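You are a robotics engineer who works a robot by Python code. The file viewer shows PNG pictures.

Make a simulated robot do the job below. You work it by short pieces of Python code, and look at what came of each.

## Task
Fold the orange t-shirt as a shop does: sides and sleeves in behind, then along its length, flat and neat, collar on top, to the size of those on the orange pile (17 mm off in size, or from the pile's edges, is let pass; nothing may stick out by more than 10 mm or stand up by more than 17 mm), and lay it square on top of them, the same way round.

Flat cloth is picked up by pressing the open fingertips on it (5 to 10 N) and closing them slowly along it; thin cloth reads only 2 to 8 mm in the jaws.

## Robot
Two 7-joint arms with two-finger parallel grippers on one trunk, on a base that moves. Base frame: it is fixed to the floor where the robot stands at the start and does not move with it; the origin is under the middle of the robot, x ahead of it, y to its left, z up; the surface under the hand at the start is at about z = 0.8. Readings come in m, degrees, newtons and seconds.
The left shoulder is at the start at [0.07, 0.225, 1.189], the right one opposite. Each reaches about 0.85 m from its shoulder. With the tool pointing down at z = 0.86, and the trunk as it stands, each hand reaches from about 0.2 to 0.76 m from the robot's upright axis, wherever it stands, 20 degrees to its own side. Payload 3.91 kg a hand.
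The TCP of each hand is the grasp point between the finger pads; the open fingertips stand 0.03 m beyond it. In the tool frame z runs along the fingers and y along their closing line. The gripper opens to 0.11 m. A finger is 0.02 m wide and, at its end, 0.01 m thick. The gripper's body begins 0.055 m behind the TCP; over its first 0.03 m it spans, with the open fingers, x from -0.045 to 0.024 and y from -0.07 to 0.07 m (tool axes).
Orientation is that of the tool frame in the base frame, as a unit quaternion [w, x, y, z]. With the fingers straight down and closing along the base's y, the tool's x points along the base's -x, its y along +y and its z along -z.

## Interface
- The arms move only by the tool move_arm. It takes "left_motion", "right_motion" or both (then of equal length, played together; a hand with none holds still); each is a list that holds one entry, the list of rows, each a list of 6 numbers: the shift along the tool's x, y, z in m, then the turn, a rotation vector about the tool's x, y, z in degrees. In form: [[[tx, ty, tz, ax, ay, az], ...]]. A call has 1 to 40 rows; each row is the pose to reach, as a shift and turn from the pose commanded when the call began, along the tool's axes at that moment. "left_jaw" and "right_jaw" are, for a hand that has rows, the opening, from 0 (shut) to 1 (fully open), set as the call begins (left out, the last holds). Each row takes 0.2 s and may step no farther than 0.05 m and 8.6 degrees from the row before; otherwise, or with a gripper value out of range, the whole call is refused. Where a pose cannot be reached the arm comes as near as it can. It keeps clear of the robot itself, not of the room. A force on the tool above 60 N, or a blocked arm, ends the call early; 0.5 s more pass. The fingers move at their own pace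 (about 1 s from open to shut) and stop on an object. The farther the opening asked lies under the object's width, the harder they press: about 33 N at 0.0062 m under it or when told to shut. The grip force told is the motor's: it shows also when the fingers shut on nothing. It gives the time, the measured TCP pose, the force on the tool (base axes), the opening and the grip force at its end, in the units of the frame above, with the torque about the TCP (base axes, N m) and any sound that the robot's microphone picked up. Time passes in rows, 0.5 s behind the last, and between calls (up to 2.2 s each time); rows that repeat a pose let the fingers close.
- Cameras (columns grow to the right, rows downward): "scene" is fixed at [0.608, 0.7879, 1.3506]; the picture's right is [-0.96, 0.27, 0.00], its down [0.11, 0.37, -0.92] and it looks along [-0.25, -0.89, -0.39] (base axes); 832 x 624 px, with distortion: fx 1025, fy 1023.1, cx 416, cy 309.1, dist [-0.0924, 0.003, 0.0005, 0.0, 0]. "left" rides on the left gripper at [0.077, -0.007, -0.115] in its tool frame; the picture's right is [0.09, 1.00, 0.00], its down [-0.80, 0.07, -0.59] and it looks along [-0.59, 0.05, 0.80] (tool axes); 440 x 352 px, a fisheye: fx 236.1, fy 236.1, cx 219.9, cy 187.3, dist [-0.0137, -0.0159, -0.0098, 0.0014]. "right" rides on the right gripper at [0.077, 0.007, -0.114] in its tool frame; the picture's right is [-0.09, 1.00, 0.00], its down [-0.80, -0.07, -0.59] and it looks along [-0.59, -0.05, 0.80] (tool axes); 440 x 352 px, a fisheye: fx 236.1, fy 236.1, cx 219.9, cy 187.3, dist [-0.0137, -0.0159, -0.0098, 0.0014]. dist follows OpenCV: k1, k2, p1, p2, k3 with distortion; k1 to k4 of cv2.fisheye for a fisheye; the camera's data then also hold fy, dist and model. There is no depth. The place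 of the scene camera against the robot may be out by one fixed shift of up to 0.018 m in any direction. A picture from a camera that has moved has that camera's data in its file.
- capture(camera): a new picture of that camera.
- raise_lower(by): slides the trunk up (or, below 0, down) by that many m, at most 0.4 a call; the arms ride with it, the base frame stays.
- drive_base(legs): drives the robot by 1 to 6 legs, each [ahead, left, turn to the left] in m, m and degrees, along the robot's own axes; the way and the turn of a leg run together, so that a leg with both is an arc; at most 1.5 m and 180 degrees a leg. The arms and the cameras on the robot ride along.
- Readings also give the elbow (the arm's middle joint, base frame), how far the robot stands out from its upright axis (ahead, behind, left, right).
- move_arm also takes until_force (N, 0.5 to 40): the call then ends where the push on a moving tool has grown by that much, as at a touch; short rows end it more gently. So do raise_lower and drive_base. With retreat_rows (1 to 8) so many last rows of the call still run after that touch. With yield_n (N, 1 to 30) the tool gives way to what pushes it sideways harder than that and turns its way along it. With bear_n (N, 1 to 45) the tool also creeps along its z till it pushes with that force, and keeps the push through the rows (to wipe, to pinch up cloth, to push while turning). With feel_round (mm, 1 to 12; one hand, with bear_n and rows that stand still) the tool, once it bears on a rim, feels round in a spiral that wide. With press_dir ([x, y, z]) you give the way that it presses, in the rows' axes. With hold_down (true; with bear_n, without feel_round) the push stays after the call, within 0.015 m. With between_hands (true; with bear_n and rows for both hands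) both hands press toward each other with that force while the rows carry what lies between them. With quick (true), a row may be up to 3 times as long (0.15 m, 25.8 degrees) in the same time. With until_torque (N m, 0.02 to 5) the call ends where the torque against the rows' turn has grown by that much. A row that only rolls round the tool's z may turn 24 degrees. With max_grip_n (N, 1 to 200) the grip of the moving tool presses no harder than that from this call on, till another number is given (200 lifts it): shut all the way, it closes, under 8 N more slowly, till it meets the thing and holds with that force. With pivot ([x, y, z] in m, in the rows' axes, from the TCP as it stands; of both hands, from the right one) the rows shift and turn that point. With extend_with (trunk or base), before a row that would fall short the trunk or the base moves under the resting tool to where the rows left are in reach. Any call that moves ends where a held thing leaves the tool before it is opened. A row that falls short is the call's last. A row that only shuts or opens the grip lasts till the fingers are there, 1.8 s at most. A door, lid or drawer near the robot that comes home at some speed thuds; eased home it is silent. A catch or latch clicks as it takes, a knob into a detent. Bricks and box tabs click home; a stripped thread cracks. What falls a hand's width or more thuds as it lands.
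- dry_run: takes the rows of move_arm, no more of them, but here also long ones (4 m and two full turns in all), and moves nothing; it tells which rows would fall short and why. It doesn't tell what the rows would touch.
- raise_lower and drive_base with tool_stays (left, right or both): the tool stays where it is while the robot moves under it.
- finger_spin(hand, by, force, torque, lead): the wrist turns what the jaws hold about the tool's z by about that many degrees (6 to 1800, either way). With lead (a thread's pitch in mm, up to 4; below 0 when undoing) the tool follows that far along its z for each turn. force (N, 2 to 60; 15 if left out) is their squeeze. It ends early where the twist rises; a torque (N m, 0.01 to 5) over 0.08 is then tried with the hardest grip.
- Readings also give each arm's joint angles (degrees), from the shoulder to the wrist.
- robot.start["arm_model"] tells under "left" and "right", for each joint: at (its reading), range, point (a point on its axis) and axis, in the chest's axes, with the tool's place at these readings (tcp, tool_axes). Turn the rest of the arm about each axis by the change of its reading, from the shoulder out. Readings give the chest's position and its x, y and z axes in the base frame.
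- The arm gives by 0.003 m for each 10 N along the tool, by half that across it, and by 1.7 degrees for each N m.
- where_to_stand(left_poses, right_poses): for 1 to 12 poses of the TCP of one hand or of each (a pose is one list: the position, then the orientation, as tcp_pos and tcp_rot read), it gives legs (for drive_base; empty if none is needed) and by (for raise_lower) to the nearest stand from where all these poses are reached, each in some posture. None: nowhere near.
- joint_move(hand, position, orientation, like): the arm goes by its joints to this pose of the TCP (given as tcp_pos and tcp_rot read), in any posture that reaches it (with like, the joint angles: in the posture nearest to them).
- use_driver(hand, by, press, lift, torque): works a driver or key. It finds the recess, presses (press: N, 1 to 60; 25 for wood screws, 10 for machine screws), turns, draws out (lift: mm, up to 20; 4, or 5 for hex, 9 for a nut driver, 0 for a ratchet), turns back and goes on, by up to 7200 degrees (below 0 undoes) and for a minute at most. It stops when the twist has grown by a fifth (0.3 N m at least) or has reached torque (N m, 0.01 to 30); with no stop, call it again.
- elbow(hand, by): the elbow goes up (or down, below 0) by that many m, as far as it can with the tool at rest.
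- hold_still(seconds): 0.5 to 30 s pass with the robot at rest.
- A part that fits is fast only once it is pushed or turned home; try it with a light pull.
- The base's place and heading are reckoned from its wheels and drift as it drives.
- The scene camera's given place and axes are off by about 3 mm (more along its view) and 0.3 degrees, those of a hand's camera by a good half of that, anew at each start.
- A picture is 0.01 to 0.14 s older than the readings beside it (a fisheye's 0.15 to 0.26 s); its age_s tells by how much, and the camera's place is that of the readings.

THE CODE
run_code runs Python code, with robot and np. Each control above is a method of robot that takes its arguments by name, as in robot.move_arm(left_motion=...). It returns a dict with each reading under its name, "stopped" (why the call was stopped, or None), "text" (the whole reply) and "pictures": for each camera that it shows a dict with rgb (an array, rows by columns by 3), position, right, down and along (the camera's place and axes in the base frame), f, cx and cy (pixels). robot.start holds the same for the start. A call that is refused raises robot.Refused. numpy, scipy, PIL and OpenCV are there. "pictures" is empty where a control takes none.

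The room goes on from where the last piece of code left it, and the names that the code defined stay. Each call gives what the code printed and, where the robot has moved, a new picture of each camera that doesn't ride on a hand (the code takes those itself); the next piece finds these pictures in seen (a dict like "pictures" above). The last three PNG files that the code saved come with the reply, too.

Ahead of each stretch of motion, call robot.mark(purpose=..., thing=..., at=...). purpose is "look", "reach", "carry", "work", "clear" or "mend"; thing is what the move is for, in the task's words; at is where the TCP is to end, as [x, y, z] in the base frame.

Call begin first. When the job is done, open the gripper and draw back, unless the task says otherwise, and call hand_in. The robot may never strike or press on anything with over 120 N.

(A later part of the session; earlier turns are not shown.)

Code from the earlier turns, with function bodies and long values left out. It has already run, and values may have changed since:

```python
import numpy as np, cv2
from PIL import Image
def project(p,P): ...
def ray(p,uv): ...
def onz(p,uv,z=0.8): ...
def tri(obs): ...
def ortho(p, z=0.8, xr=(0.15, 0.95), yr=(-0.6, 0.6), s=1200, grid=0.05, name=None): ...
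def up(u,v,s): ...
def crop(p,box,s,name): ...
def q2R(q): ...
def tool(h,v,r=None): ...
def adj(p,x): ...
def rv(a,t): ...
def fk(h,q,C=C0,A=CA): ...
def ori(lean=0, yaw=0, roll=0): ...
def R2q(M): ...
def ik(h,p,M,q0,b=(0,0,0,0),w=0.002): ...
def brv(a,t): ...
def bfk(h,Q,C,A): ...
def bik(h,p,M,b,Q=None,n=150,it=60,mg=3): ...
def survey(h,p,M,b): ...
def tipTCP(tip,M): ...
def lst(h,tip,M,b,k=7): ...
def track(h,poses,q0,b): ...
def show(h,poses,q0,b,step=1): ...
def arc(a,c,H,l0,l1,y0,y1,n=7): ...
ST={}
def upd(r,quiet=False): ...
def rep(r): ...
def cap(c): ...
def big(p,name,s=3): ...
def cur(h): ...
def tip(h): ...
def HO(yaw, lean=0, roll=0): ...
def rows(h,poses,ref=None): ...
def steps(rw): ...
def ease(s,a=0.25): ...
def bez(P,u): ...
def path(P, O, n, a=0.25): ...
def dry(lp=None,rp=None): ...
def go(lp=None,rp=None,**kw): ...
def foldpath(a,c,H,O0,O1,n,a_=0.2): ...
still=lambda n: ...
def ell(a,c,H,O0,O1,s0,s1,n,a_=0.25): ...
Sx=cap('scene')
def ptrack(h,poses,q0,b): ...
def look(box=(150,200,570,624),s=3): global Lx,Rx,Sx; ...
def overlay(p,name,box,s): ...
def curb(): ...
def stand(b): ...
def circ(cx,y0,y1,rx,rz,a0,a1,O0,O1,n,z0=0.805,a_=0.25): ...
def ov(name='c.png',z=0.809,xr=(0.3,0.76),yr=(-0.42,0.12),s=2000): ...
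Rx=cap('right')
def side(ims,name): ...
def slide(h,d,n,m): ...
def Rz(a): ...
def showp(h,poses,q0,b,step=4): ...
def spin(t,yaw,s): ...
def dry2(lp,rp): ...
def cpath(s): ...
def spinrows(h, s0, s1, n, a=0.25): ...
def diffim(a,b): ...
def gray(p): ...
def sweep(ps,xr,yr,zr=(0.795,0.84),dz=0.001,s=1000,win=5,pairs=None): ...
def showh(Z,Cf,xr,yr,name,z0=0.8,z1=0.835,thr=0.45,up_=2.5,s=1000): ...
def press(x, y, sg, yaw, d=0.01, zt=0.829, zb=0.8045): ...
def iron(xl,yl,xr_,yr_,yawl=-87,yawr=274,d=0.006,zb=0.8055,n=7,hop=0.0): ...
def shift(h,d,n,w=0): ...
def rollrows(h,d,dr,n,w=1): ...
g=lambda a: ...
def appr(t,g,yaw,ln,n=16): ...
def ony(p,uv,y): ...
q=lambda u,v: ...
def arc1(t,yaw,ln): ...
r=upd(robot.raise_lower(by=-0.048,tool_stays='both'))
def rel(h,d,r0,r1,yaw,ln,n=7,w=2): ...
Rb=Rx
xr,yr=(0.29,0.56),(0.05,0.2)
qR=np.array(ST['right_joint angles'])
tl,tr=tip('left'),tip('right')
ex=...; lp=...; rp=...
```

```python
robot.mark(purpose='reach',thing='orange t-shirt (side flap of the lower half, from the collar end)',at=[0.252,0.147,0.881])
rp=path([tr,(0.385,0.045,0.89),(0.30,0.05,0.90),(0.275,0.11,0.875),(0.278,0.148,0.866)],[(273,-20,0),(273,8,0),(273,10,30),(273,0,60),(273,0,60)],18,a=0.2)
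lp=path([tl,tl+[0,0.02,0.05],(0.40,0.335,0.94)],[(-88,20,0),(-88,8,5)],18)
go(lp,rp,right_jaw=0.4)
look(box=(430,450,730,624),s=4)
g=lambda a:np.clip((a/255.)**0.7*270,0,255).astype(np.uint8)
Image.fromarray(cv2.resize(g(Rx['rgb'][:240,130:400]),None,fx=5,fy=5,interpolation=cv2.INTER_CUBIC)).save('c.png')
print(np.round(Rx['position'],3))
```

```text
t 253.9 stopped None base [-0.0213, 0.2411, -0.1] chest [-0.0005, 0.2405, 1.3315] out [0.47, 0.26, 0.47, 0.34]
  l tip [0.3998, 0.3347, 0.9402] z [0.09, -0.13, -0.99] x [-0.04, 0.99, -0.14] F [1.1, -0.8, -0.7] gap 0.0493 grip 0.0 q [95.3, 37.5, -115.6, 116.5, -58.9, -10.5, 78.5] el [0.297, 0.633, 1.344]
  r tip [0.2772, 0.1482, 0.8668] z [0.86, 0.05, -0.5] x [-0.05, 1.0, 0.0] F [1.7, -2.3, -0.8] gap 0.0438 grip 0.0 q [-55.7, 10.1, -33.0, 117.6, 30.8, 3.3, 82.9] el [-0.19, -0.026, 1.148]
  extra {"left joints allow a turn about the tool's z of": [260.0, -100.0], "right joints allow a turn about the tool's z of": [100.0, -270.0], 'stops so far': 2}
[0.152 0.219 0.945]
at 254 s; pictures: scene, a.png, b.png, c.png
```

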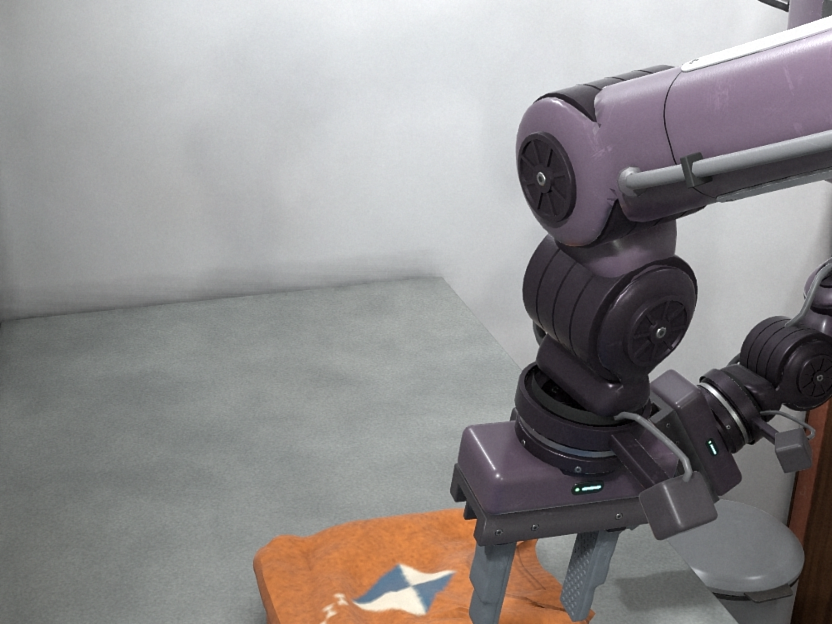

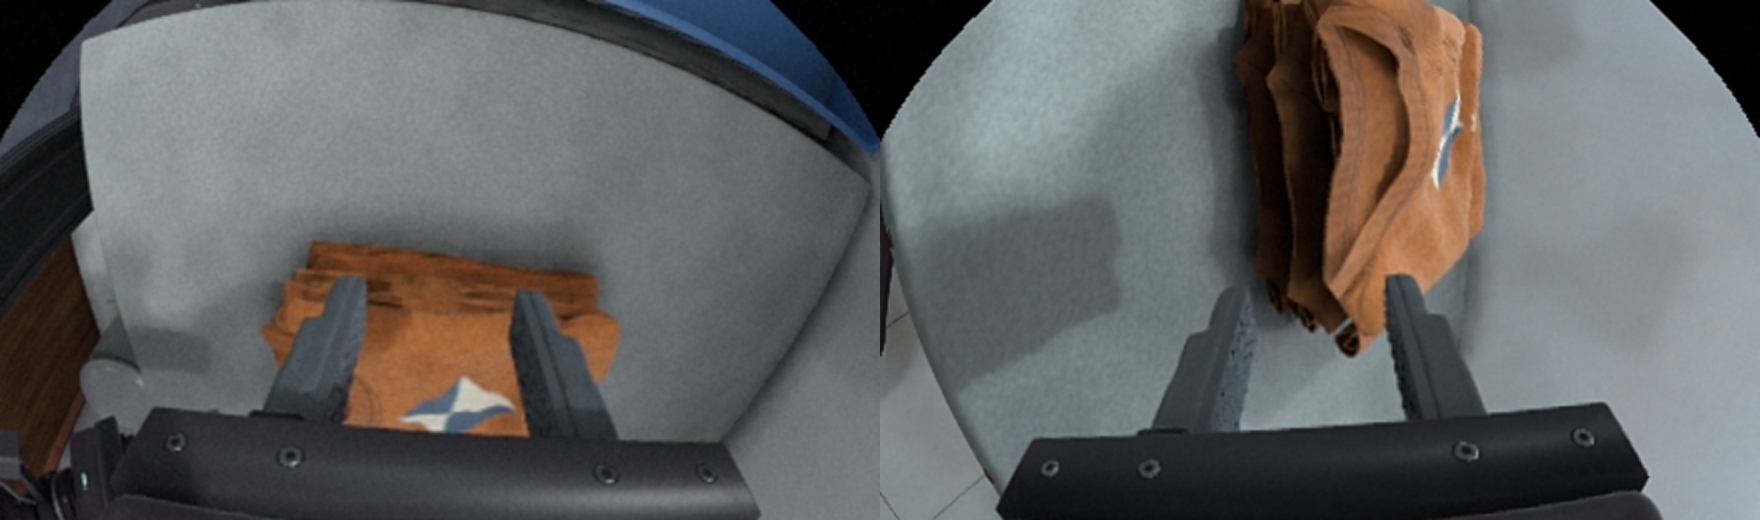

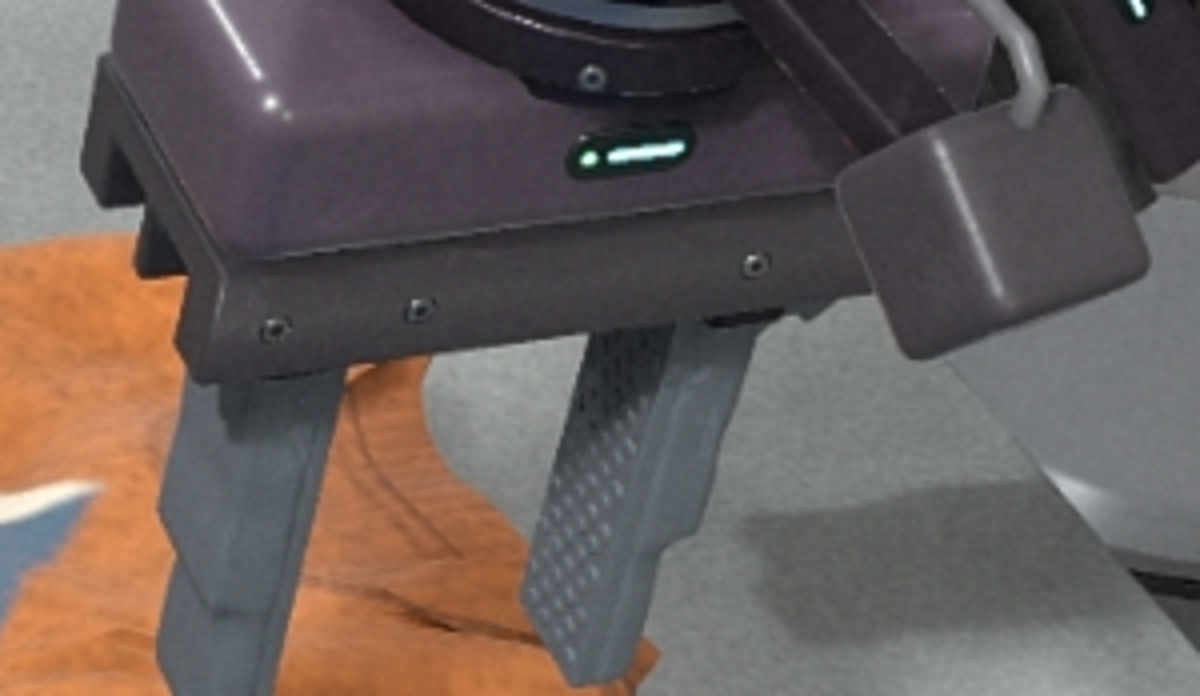

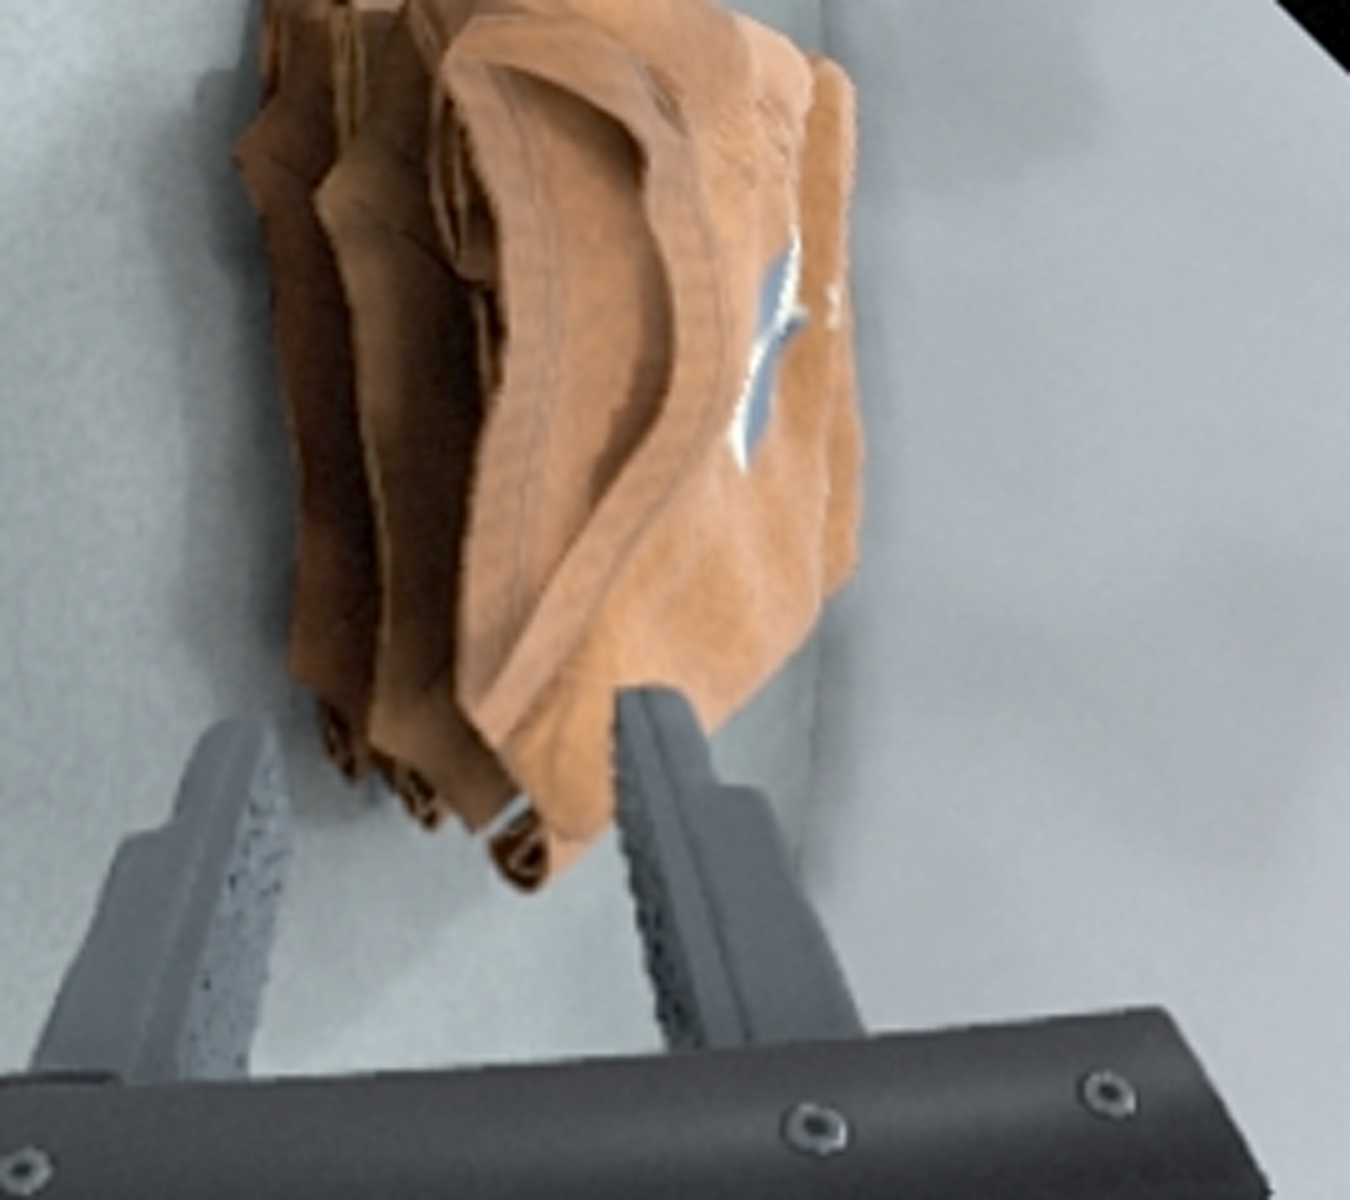

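```python
def front(p,x,yr=(0.06,0.30),zr=(0.79,0.90),s=7000,gam=0.6):
    H=int((zr[1]-zr[0])*s);W=int((yr[1]-yr[0])*s)
    Zz,Y=np.meshgrid(zr[1]-np.arange(H)/s,yr[1]-np.arange(W)/s,indexing='ij')
    uv=project(p,np.stack([x-0.06*(Y-0.186),Y,Zz],-1)).astype(np.float32)
    im=cv2.remap(p['rgb'],uv[...,0],uv[...,1],cv2.INTER_CUBIC);im=np.clip((im/255.)**gam*280,0,255).astype(np.uint8);o=im.copy()
    for z in np.arange(zr[0],zr[1],0.01):
        r=int((zr[1]-z)*s);cv2.line(o,(0,r),(W,r),(255,255,255),1);cv2.putText(im,f'{z:.2f}',(2,r-2),0,0.5,(255,255,0),1);cv2.putText(o,f'{z:.2f}',(2,r-2),0,0.5,(255,255,0),1)
    for y in np.arange(yr[0],yr[1],0.02):
        c=int((yr[1]-y)*s);cv2.line(o,(c,0),(c,H),(255,255,255),1);cv2.putText(im,f'{y:.2f}',(c+2,14),0,0.5,(255,255,0),1);cv2.putText(o,f'{y:.2f}',(c+2,14),0,0.5,(255,255,0),1)
    return cv2.addWeighted(im,0.75,o,0.25,0)
Image.fromarray(front(Rx,0.335)).save('a.png')
RFr=Rx
```

```text
at 254 s; pictures: a.png
```

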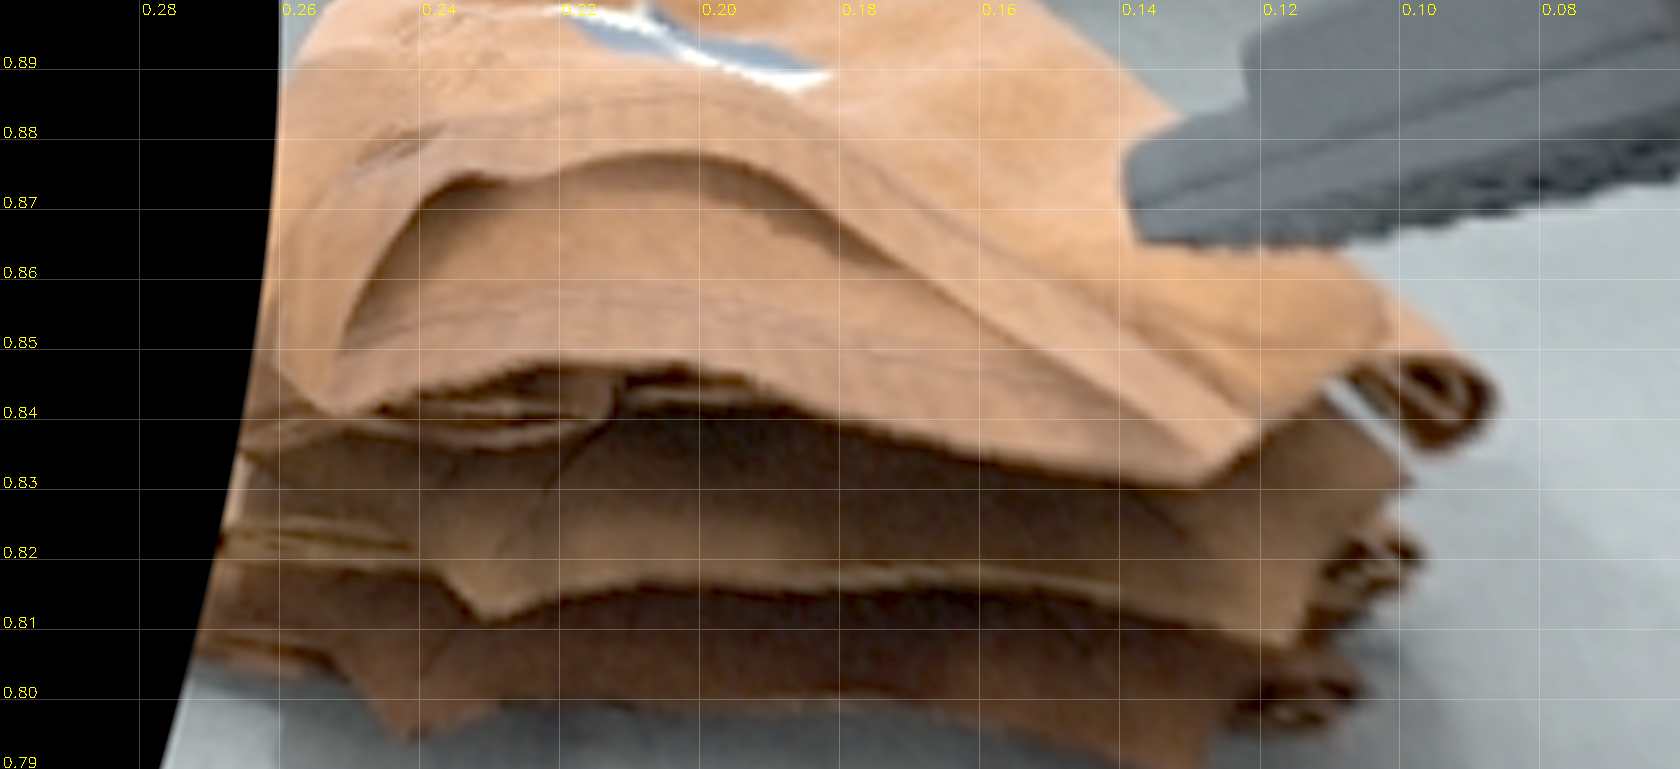

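```python
robot.mark(purpose='work',thing='orange t-shirt (draw the lower side flap inward)',at=[0.338,0.175,0.885])
Mf=HO(273,0,60)
def Bp(x,y,z,g=0.044,M=Mf): return np.array([x,y,z])+M[:,1]*(g/2+0.01)
def Bnow():
    M=cur('right')[1];return tip('right')-M[:,1]*(ST['right_finger_gap']/2+0.01)
print(Mf[:,1].round(3),Bnow().round(4))
rp=path([tip('right'),Bp(0.295,0.139,0.833),Bp(0.325,0.138,0.835),Bp(0.327,0.138,0.842),Bp(0.327,0.138,0.858)],[(273,0,60)]*2,11)
print([np.round(t-Mf[:,1]*0.032,3).tolist() for t,M in rp])
go(rp=rp)
look(box=(430,450,730,624),s=4)
Image.fromarray(front(Rx,0.34,zr=(0.81,0.91))).save('c.png')
```

```text
[0.499 0.026 0.866] [0.2613 0.1474 0.8392]
[[0.264, 0.147, 0.839], [0.273, 0.145, 0.837], [0.286, 0.142, 0.836], [0.299, 0.14, 0.836], [0.31, 0.139, 0.837], [0.318, 0.139, 0.839], [0.323, 0.138, 0.843], [0.326, 0.138, 0.847], [0.327, 0.138, 0.853], [0.327, 0.138, 0.857], [0.327, 0.138, 0.858]]
t 256.4 stopped None base [-0.0213, 0.2411, -0.1] chest [-0.0002, 0.2406, 1.3315] out [0.47, 0.26, 0.47, 0.33]
  l tip [0.3998, 0.335, 0.94] z [0.09, -0.13, -0.99] x [-0.04, 0.99, -0.14] F [1.1, -0.8, -0.8] gap 0.0493 grip 0.1 q [95.2, 37.5, -115.7, 116.6, -58.9, -10.5, 78.5] el [0.297, 0.633, 1.344]
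  r tip [0.3435, 0.1383, 0.8853] z [0.87, 0.05, -0.5] x [-0.05, 1.0, 0.0] F [0.5, 0.7, -4.9] gap 0.0438 grip 0.0 q [-47.8, 8.2, -29.6, 120.3, 28.0, -7.8, 81.7] el [-0.163, -0.017, 1.117]
  extra {"right joints allow a turn about the tool's z of": [90.0, -280.0], 'stops so far': 2}
at 256 s; pictures: scene, a.png, b.png, c.png
```

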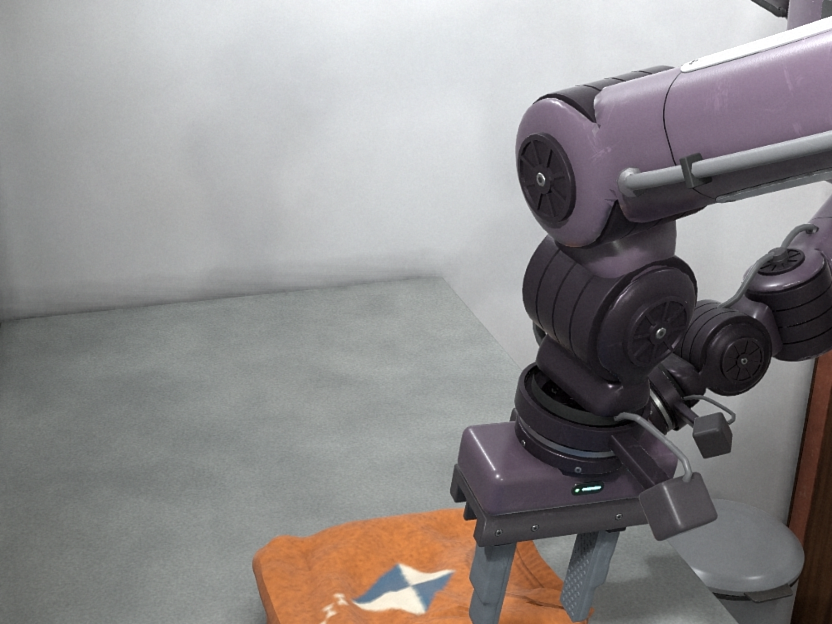

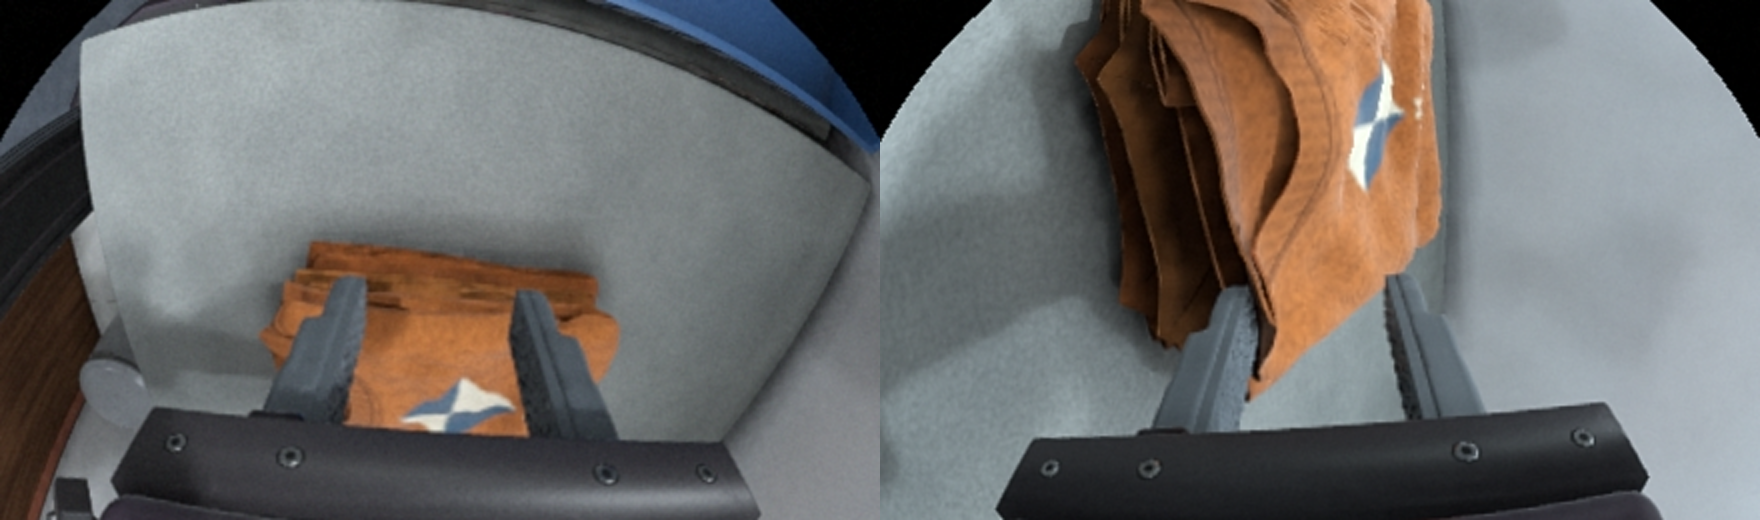

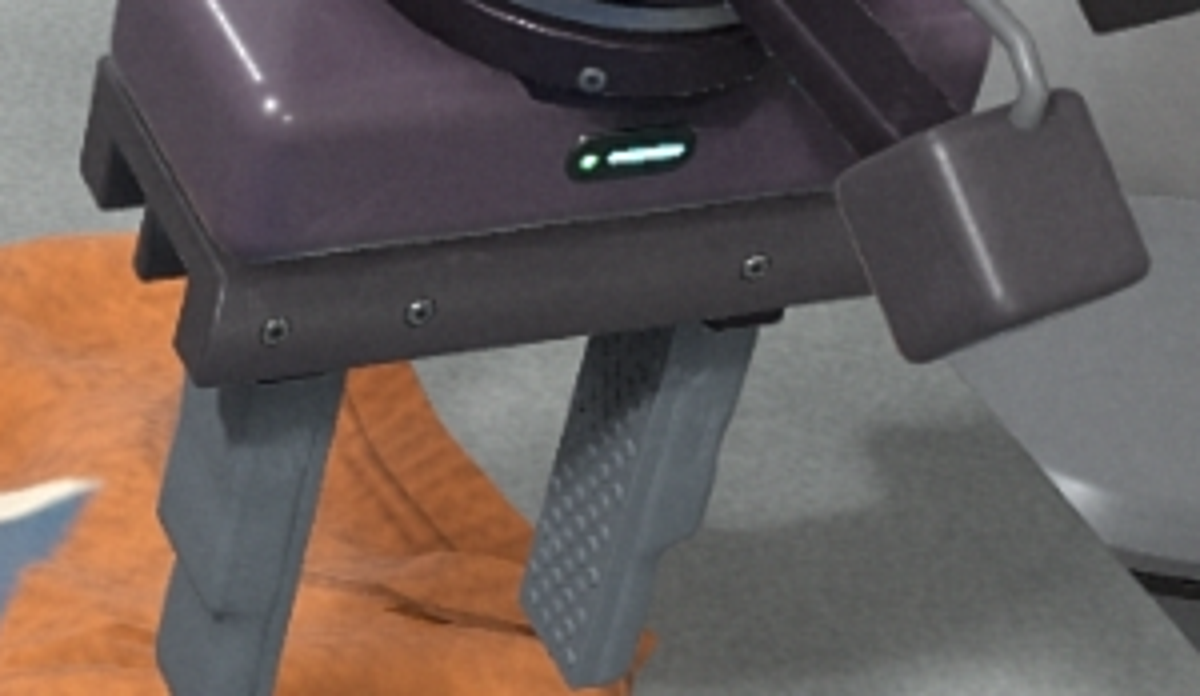

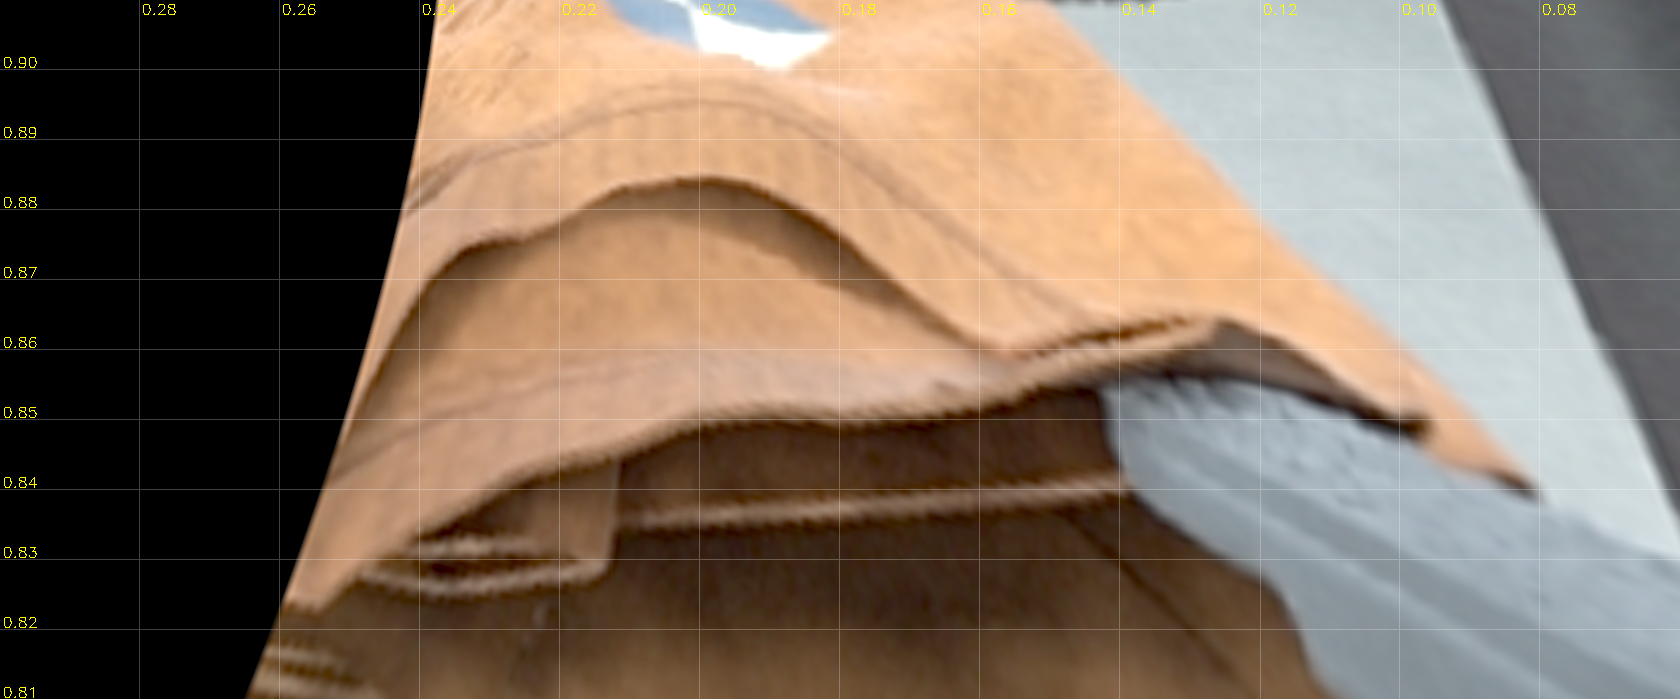

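```python
R2=Rx
rp=path([tip('right'),Bp(0.329,0.132,0.866),Bp(0.331,0.122,0.870)],[(273,0,60)]*2,4)
go(rp=rp)
look(box=(330,450,630,624),s=4)
Image.fromarray(front(Rx,0.34,zr=(0.81,0.90),yr=(0.05,0.25),s=8000,gam=0.5)).save('c.png')
print(Bnow().round(4),np.round(Rx['position'],3))
```

```text
t 257.5 stopped None base [-0.0213, 0.2411, -0.1] chest [-0.0001, 0.2403, 1.3308] out [0.47, 0.26, 0.47, 0.34]
  l tip [0.3998, 0.3347, 0.9401] z [0.09, -0.13, -0.99] x [-0.04, 0.99, -0.14] F [0.9, -0.5, -0.5] gap 0.0493 grip 0.1 q [95.3, 37.5, -115.6, 116.6, -59.0, -10.4, 78.6] el [0.297, 0.633, 1.344]
  r tip [0.3468, 0.123, 0.8984] z [0.87, 0.05, -0.5] x [-0.05, 1.0, 0.0] F [-0.4, -0.2, -3.4] gap 0.0438 grip 0.0 q [-48.7, 10.7, -28.2, 123.8, 27.7, -10.1, 82.9] el [-0.165, -0.031, 1.12]
  extra {"right joints allow a turn about the tool's z of": [100.0, -280.0], 'stops so far': 2}
[0.3308 0.1222 0.8708] [0.221 0.194 0.977]
at 258 s; pictures: scene, a.png, b.png, c.png
```

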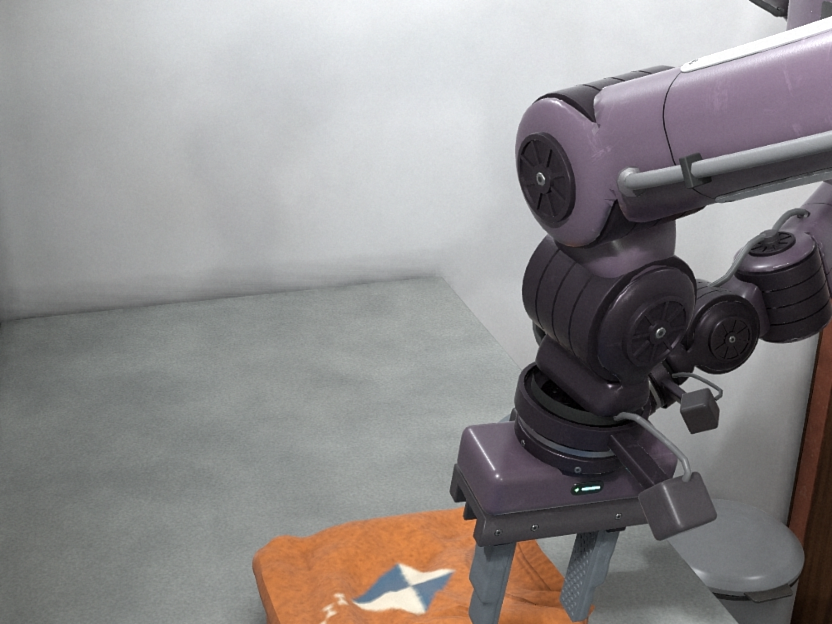

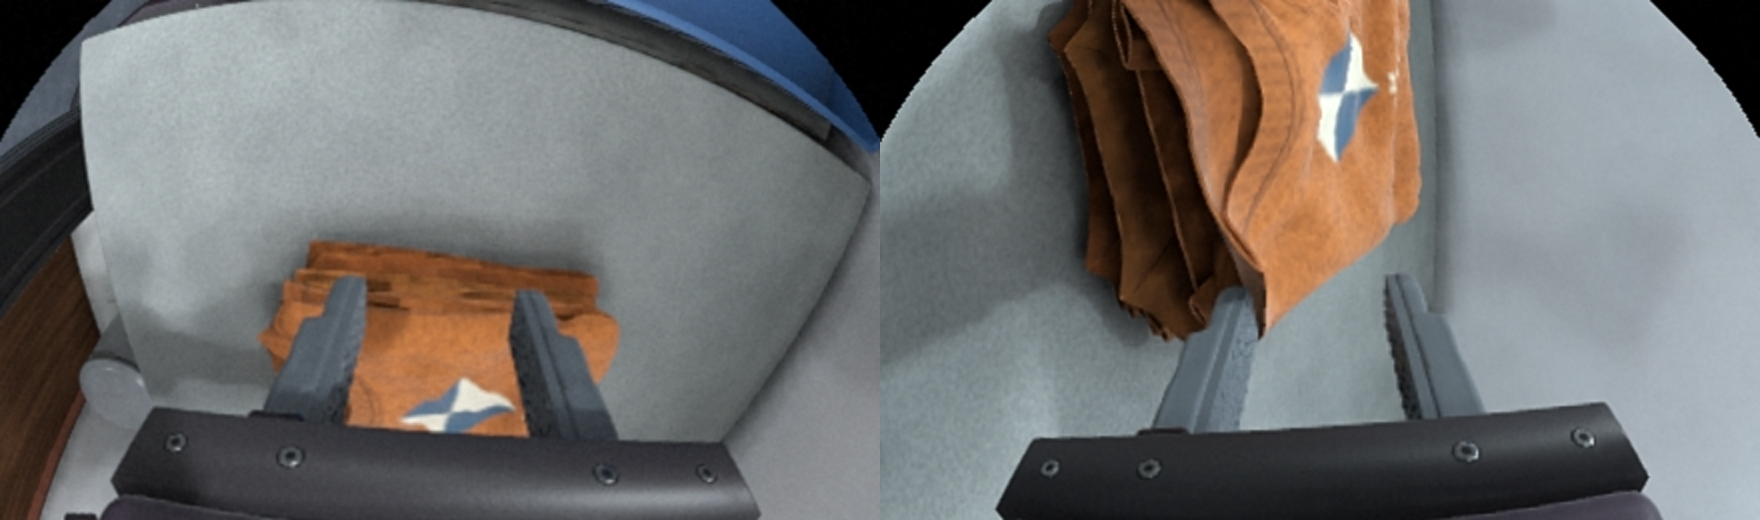

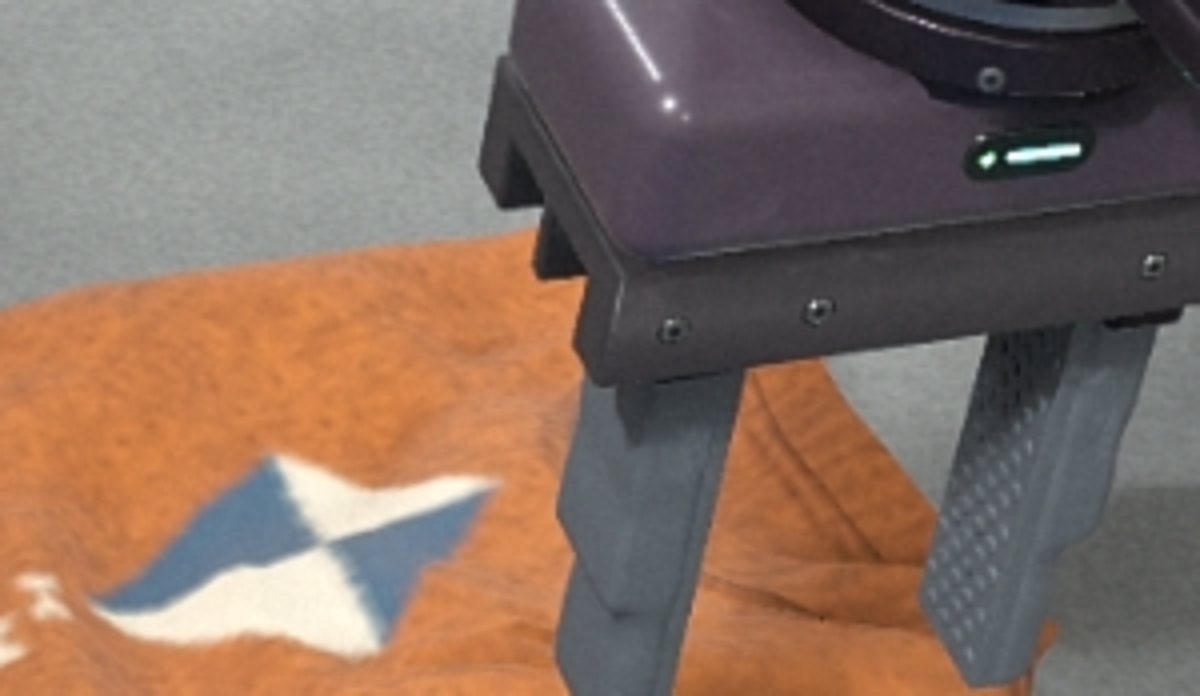

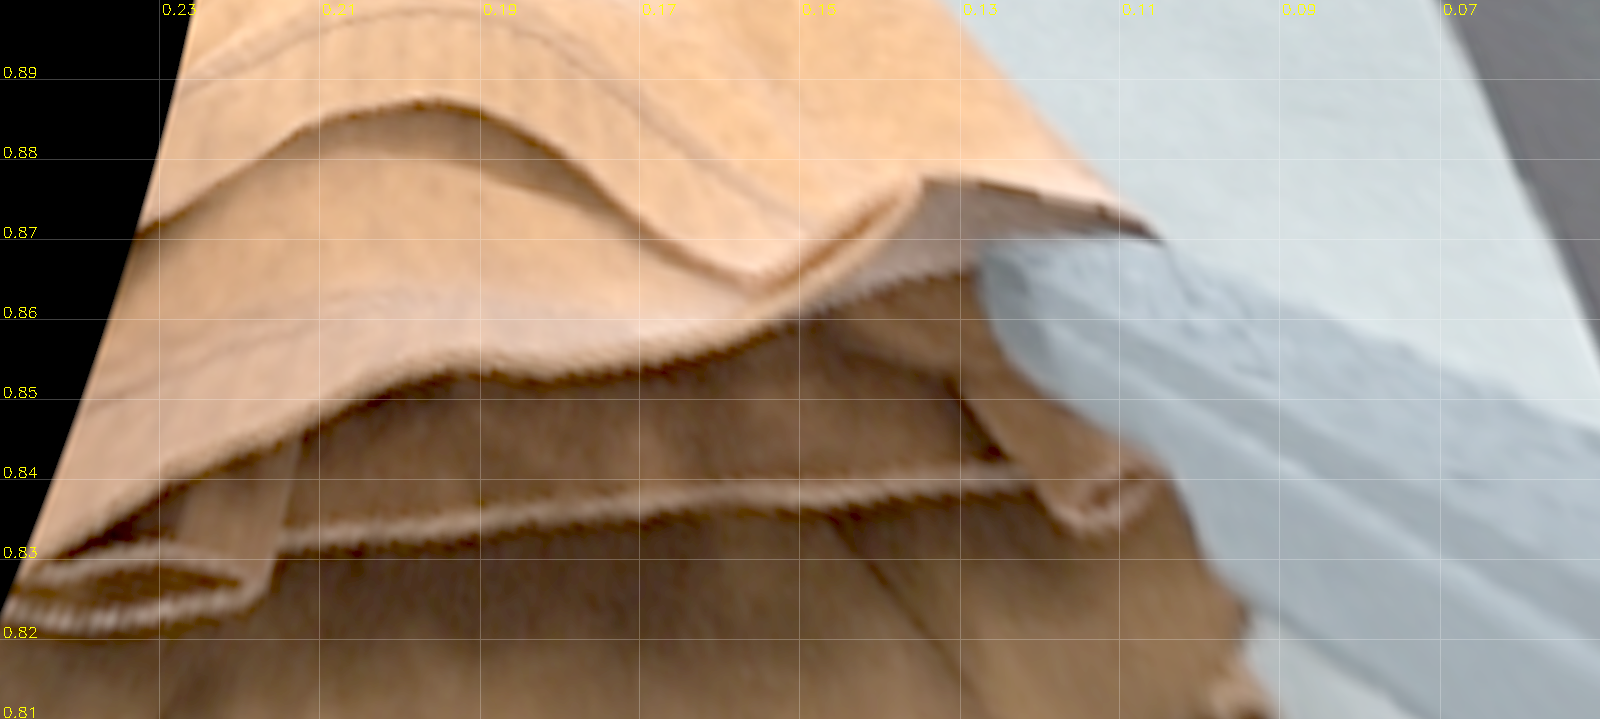

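```python
import inspect
print(Bnow(), tip('right'), tip('left'))
```

```text
[0.33083302 0.12215562 0.87077794] [0.34675046 0.12297681 0.89841073] [0.39980077 0.3347048  0.94009942]
at 258 s; pictures: none, as the robot has not moved
```

```python
look()
Image.fromarray(front(Rx,0.34,yr=(0.05,0.23),zr=(0.80,0.92),s=6000)).save('c.png')
```

```text
at 258 s; pictures: a.png, b.png, c.png
```

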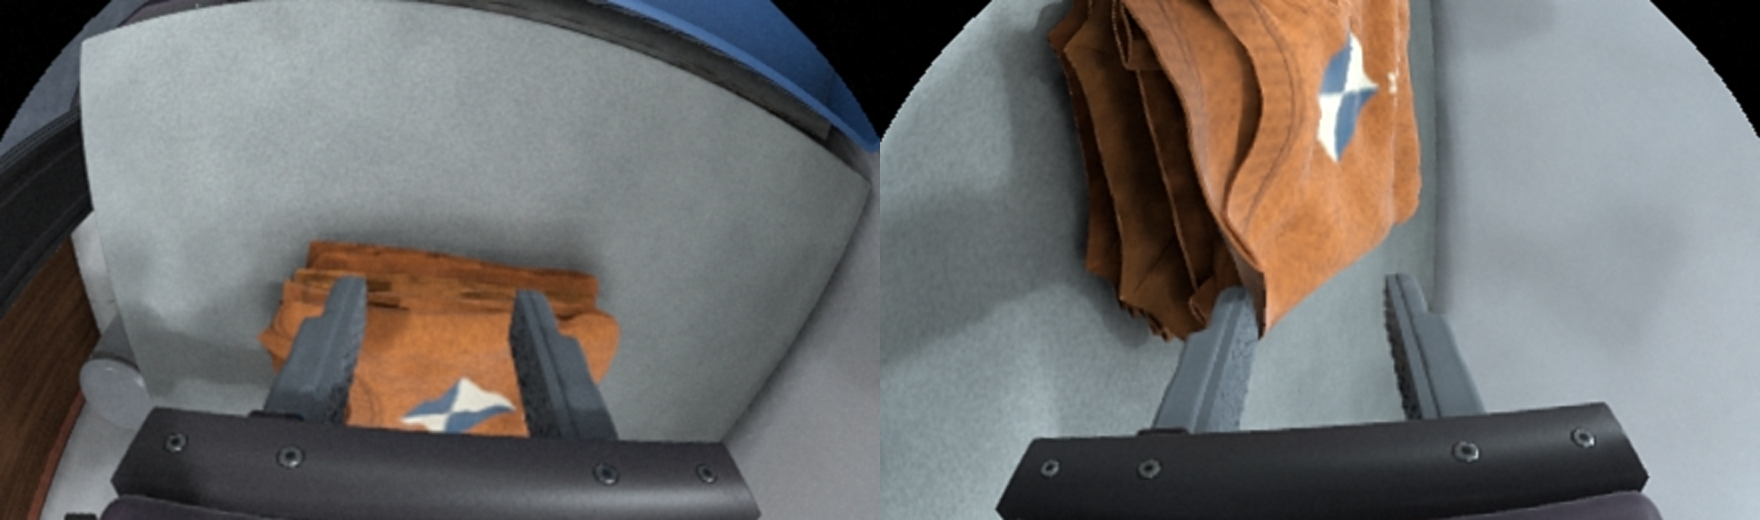

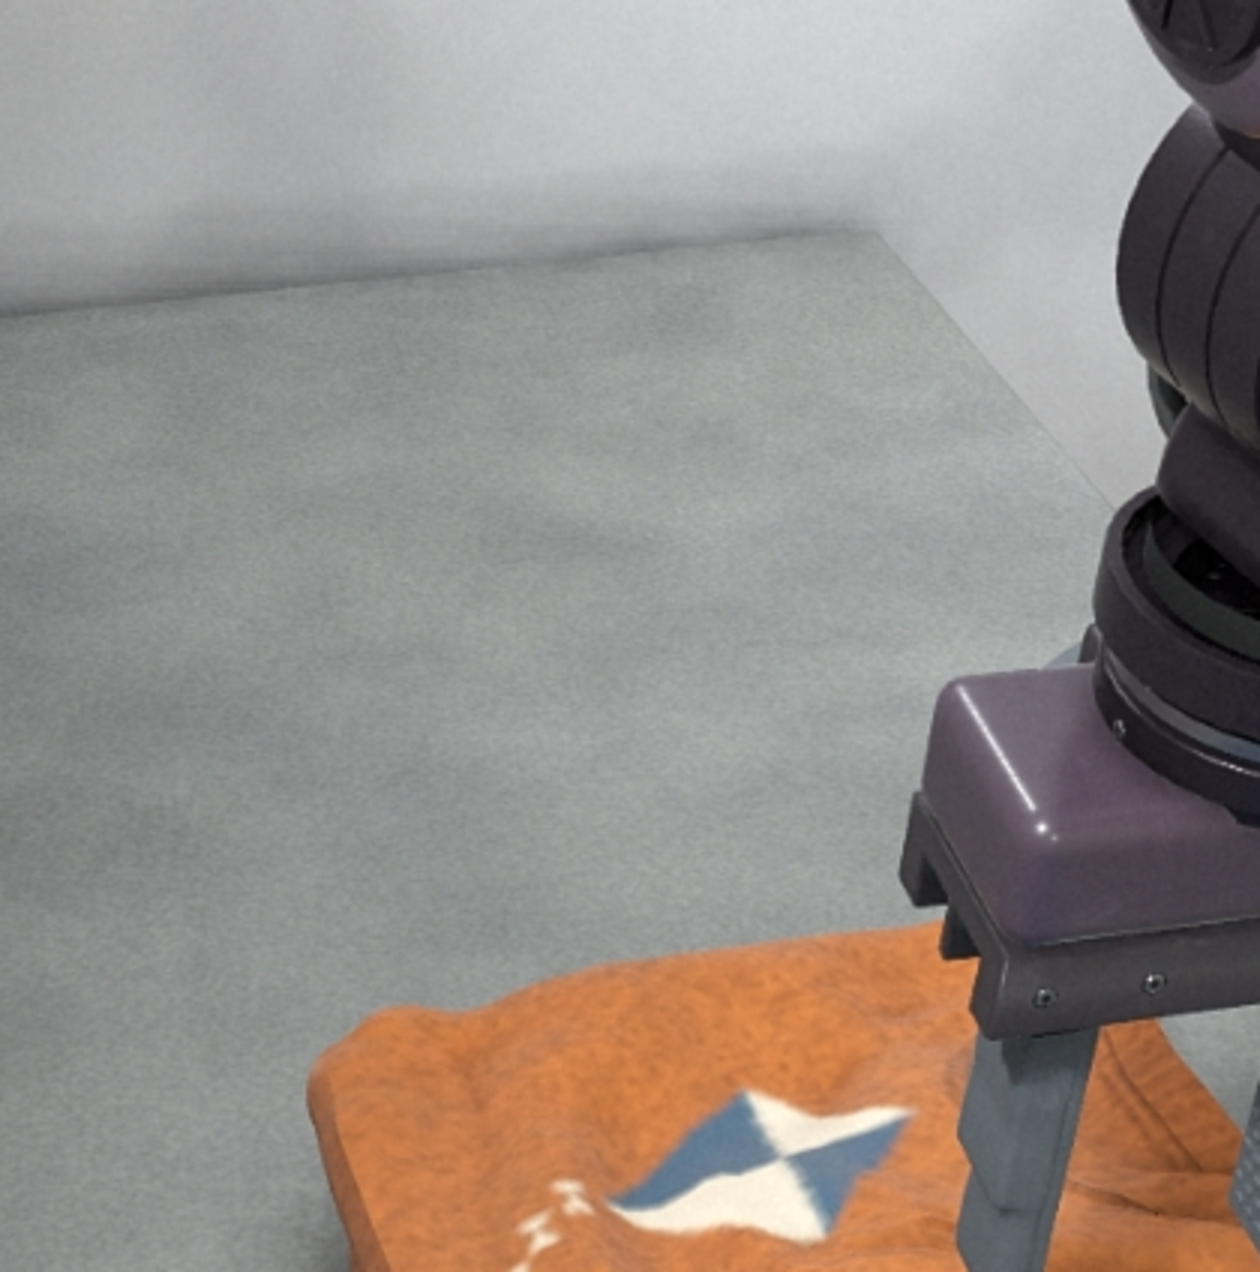

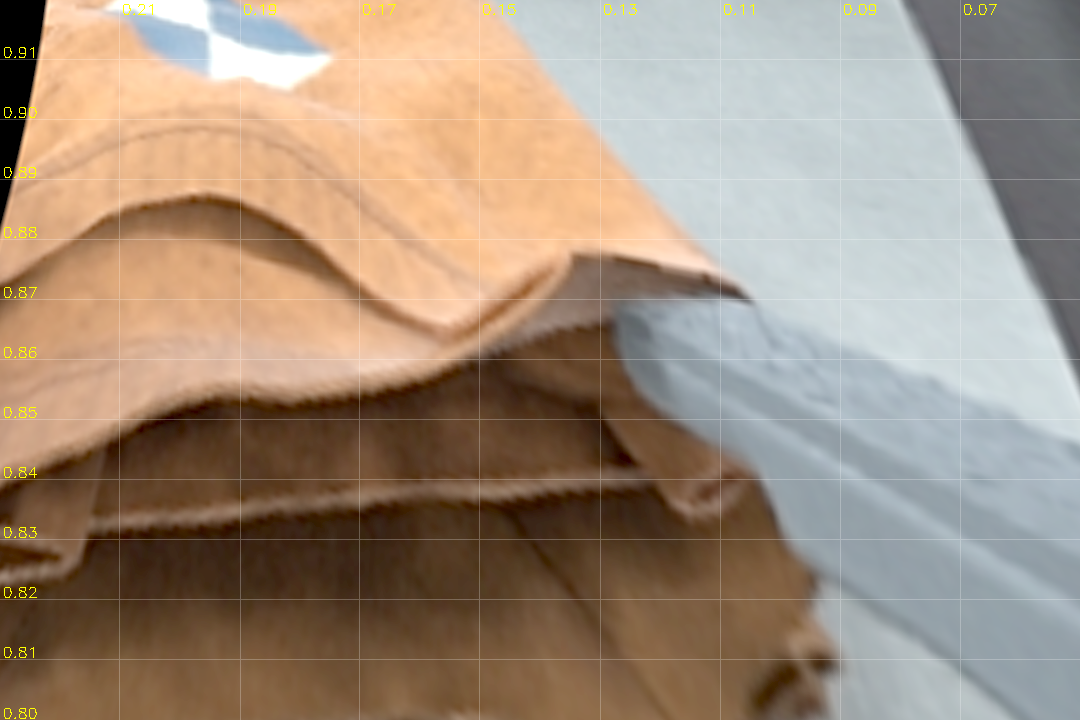

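```python
print(Rx['position'], ST['right_force'] if 'right_force' in ST else [k for k in ST if 'force' in k])
P=[tip('right'),Bp(0.333,0.113,0.860),Bp(0.343,0.110,0.842)]
rp=path(P,[(273,0,60)]*2,6)
print(dry2(None,rp))
r=go(None,rp+[rp[-1]]*2)
print(r['text'])
print(Bnow())
look()
Image.fromarray(front(Rx,0.335,yr=(0.05,0.23),zr=(0.80,0.92),s=6000)).save('c.png')
```

```text
[0.2212 0.1938 0.9766] ['left_contact_force', 'left_grasp_force', 'right_contact_force', 'right_grasp_force', 'left_mean force', 'right_mean force']
Traceback (most recent call last):
  File "code123", line 4, in <module>
    print(dry2(None,rp))
          ~~~~^^^^^^^^^
  File "code57", line 3, in dry2
    r=robot.dry_run(left_motion=rows('left',lp),right_motion=rows('right',rp));return r['text']
                                ~~~~^^^^^^^^^^^
  File "code13", line 9, in rows
    for t,M in poses:
               ^^^^^
TypeError: 'NoneType' object is not iterable
at 258 s; pictures: none, as the robot has not moved
```

```python
print(robot.dry_run(right_motion=rows('right',rp))['text'])
print(ST['right_contact_force'],ST['right_mean force'])
robot.mark(purpose='work',thing='orange t-shirt: draw the lower side flap inward',at=(rp[-1][0]-0.03*Mf[:,2]).round(3).tolist())
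r=go(None,rp+[rp[-1]]*2)
print(r['text'])
print(Bnow())
look()
Image.fromarray(front(Rx,0.335,yr=(0.05,0.23),zr=(0.80,0.92),s=6000)).save('c.png')
```

```text
every row is in reach
[-0.4, -0.2, -3.4] [0.23, 0.71, -0.91]
t 259.4 stopped None base [-0.0213, 0.2411, -0.1] chest [-0.0001, 0.2405, 1.3307] out [0.47, 0.26, 0.47, 0.34]
  l tip [0.3997, 0.3348, 0.94] z [0.09, -0.13, -0.99] x [-0.04, 0.99, -0.14] F [0.9, -0.5, -0.5] gap 0.0493 grip 0.0 q [95.3, 37.5, -115.6, 116.7, -59.0, -10.4, 78.6] el [0.297, 0.633, 1.344]
  r tip [0.3587, 0.1107, 0.8697] z [0.87, 0.05, -0.5] x [-0.05, 1.0, 0.0] F [-1.2, -0.1, -2.0] gap 0.0438 grip 0.1 q [-45.4, 11.0, -25.2, 118.3, 24.7, -9.1, 87.3] el [-0.152, -0.034, 1.108]
  extra {'left_mean force': [0.9, -0.54, -0.5], 'right_mean force': [-1.23, -0.07, -2.08], "right joints allow a turn about the tool's z of": [90.0, -290.0], 'stops so far': 2}
t: 259.4
left_tcp_pos: [0.3969, 0.3388, 0.9696]
left_tcp_rot: [0.08, 0.687, 0.722, -0.016]
left_contact_force: [0.9, -0.5, -0.5]
left_mean force: [0.9, -0.54, -0.5]
left_ft_torque: [0.13, 0.16, -0.17]
left_finger_gap: 0.0493
left_grasp_force: 0.0
left_joint angles: [95.3, 37.5, -115.6, 116.7, -59.0, -10.4, 78.6]
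left_elbow: [0.297, 0.633, 1.344]
right_tcp_pos: [0.3327, 0.1093, 0.8847]
right_tcp_rot: [0.344, 0.596, 0.628, 0.363]
right_contact_force: [-1.2, -0.1, -2.0]
right_mean force: [-1.23, -0.07, -2.08]
right_ft_torque: [0.06, -0.4, 0.29]
right_finger_gap: 0.0438
right_grasp_force: 0.1
right_joint angles: [-45.4, 11.0, -25.2, 118.3, 24.7, -9.1, 87.3]
right_elbow: [-0.152, -0.034, 1.108]
right joints allow a turn about the tool's z of: [90.0, -290.0]
trunk travel left (down, up): [-0.825, 0.115]
robot x, y, heading: [-0.0213, 0.2411, -0.1]
stands out: [0.47, 0.26, 0.47, 0.34]
chest position: [-0.0001, 0.2405, 1.3307]
chest axes: [[0.9999, -0.0022, -0.0171], [0.0022, 1.0, -0.0003], [0.0171, 0.0003, 0.9999]]
stops so far: 2
[0.34273302 0.10985562 0.84207794]
at 259 s; pictures: scene, a.png, b.png, c.png
```

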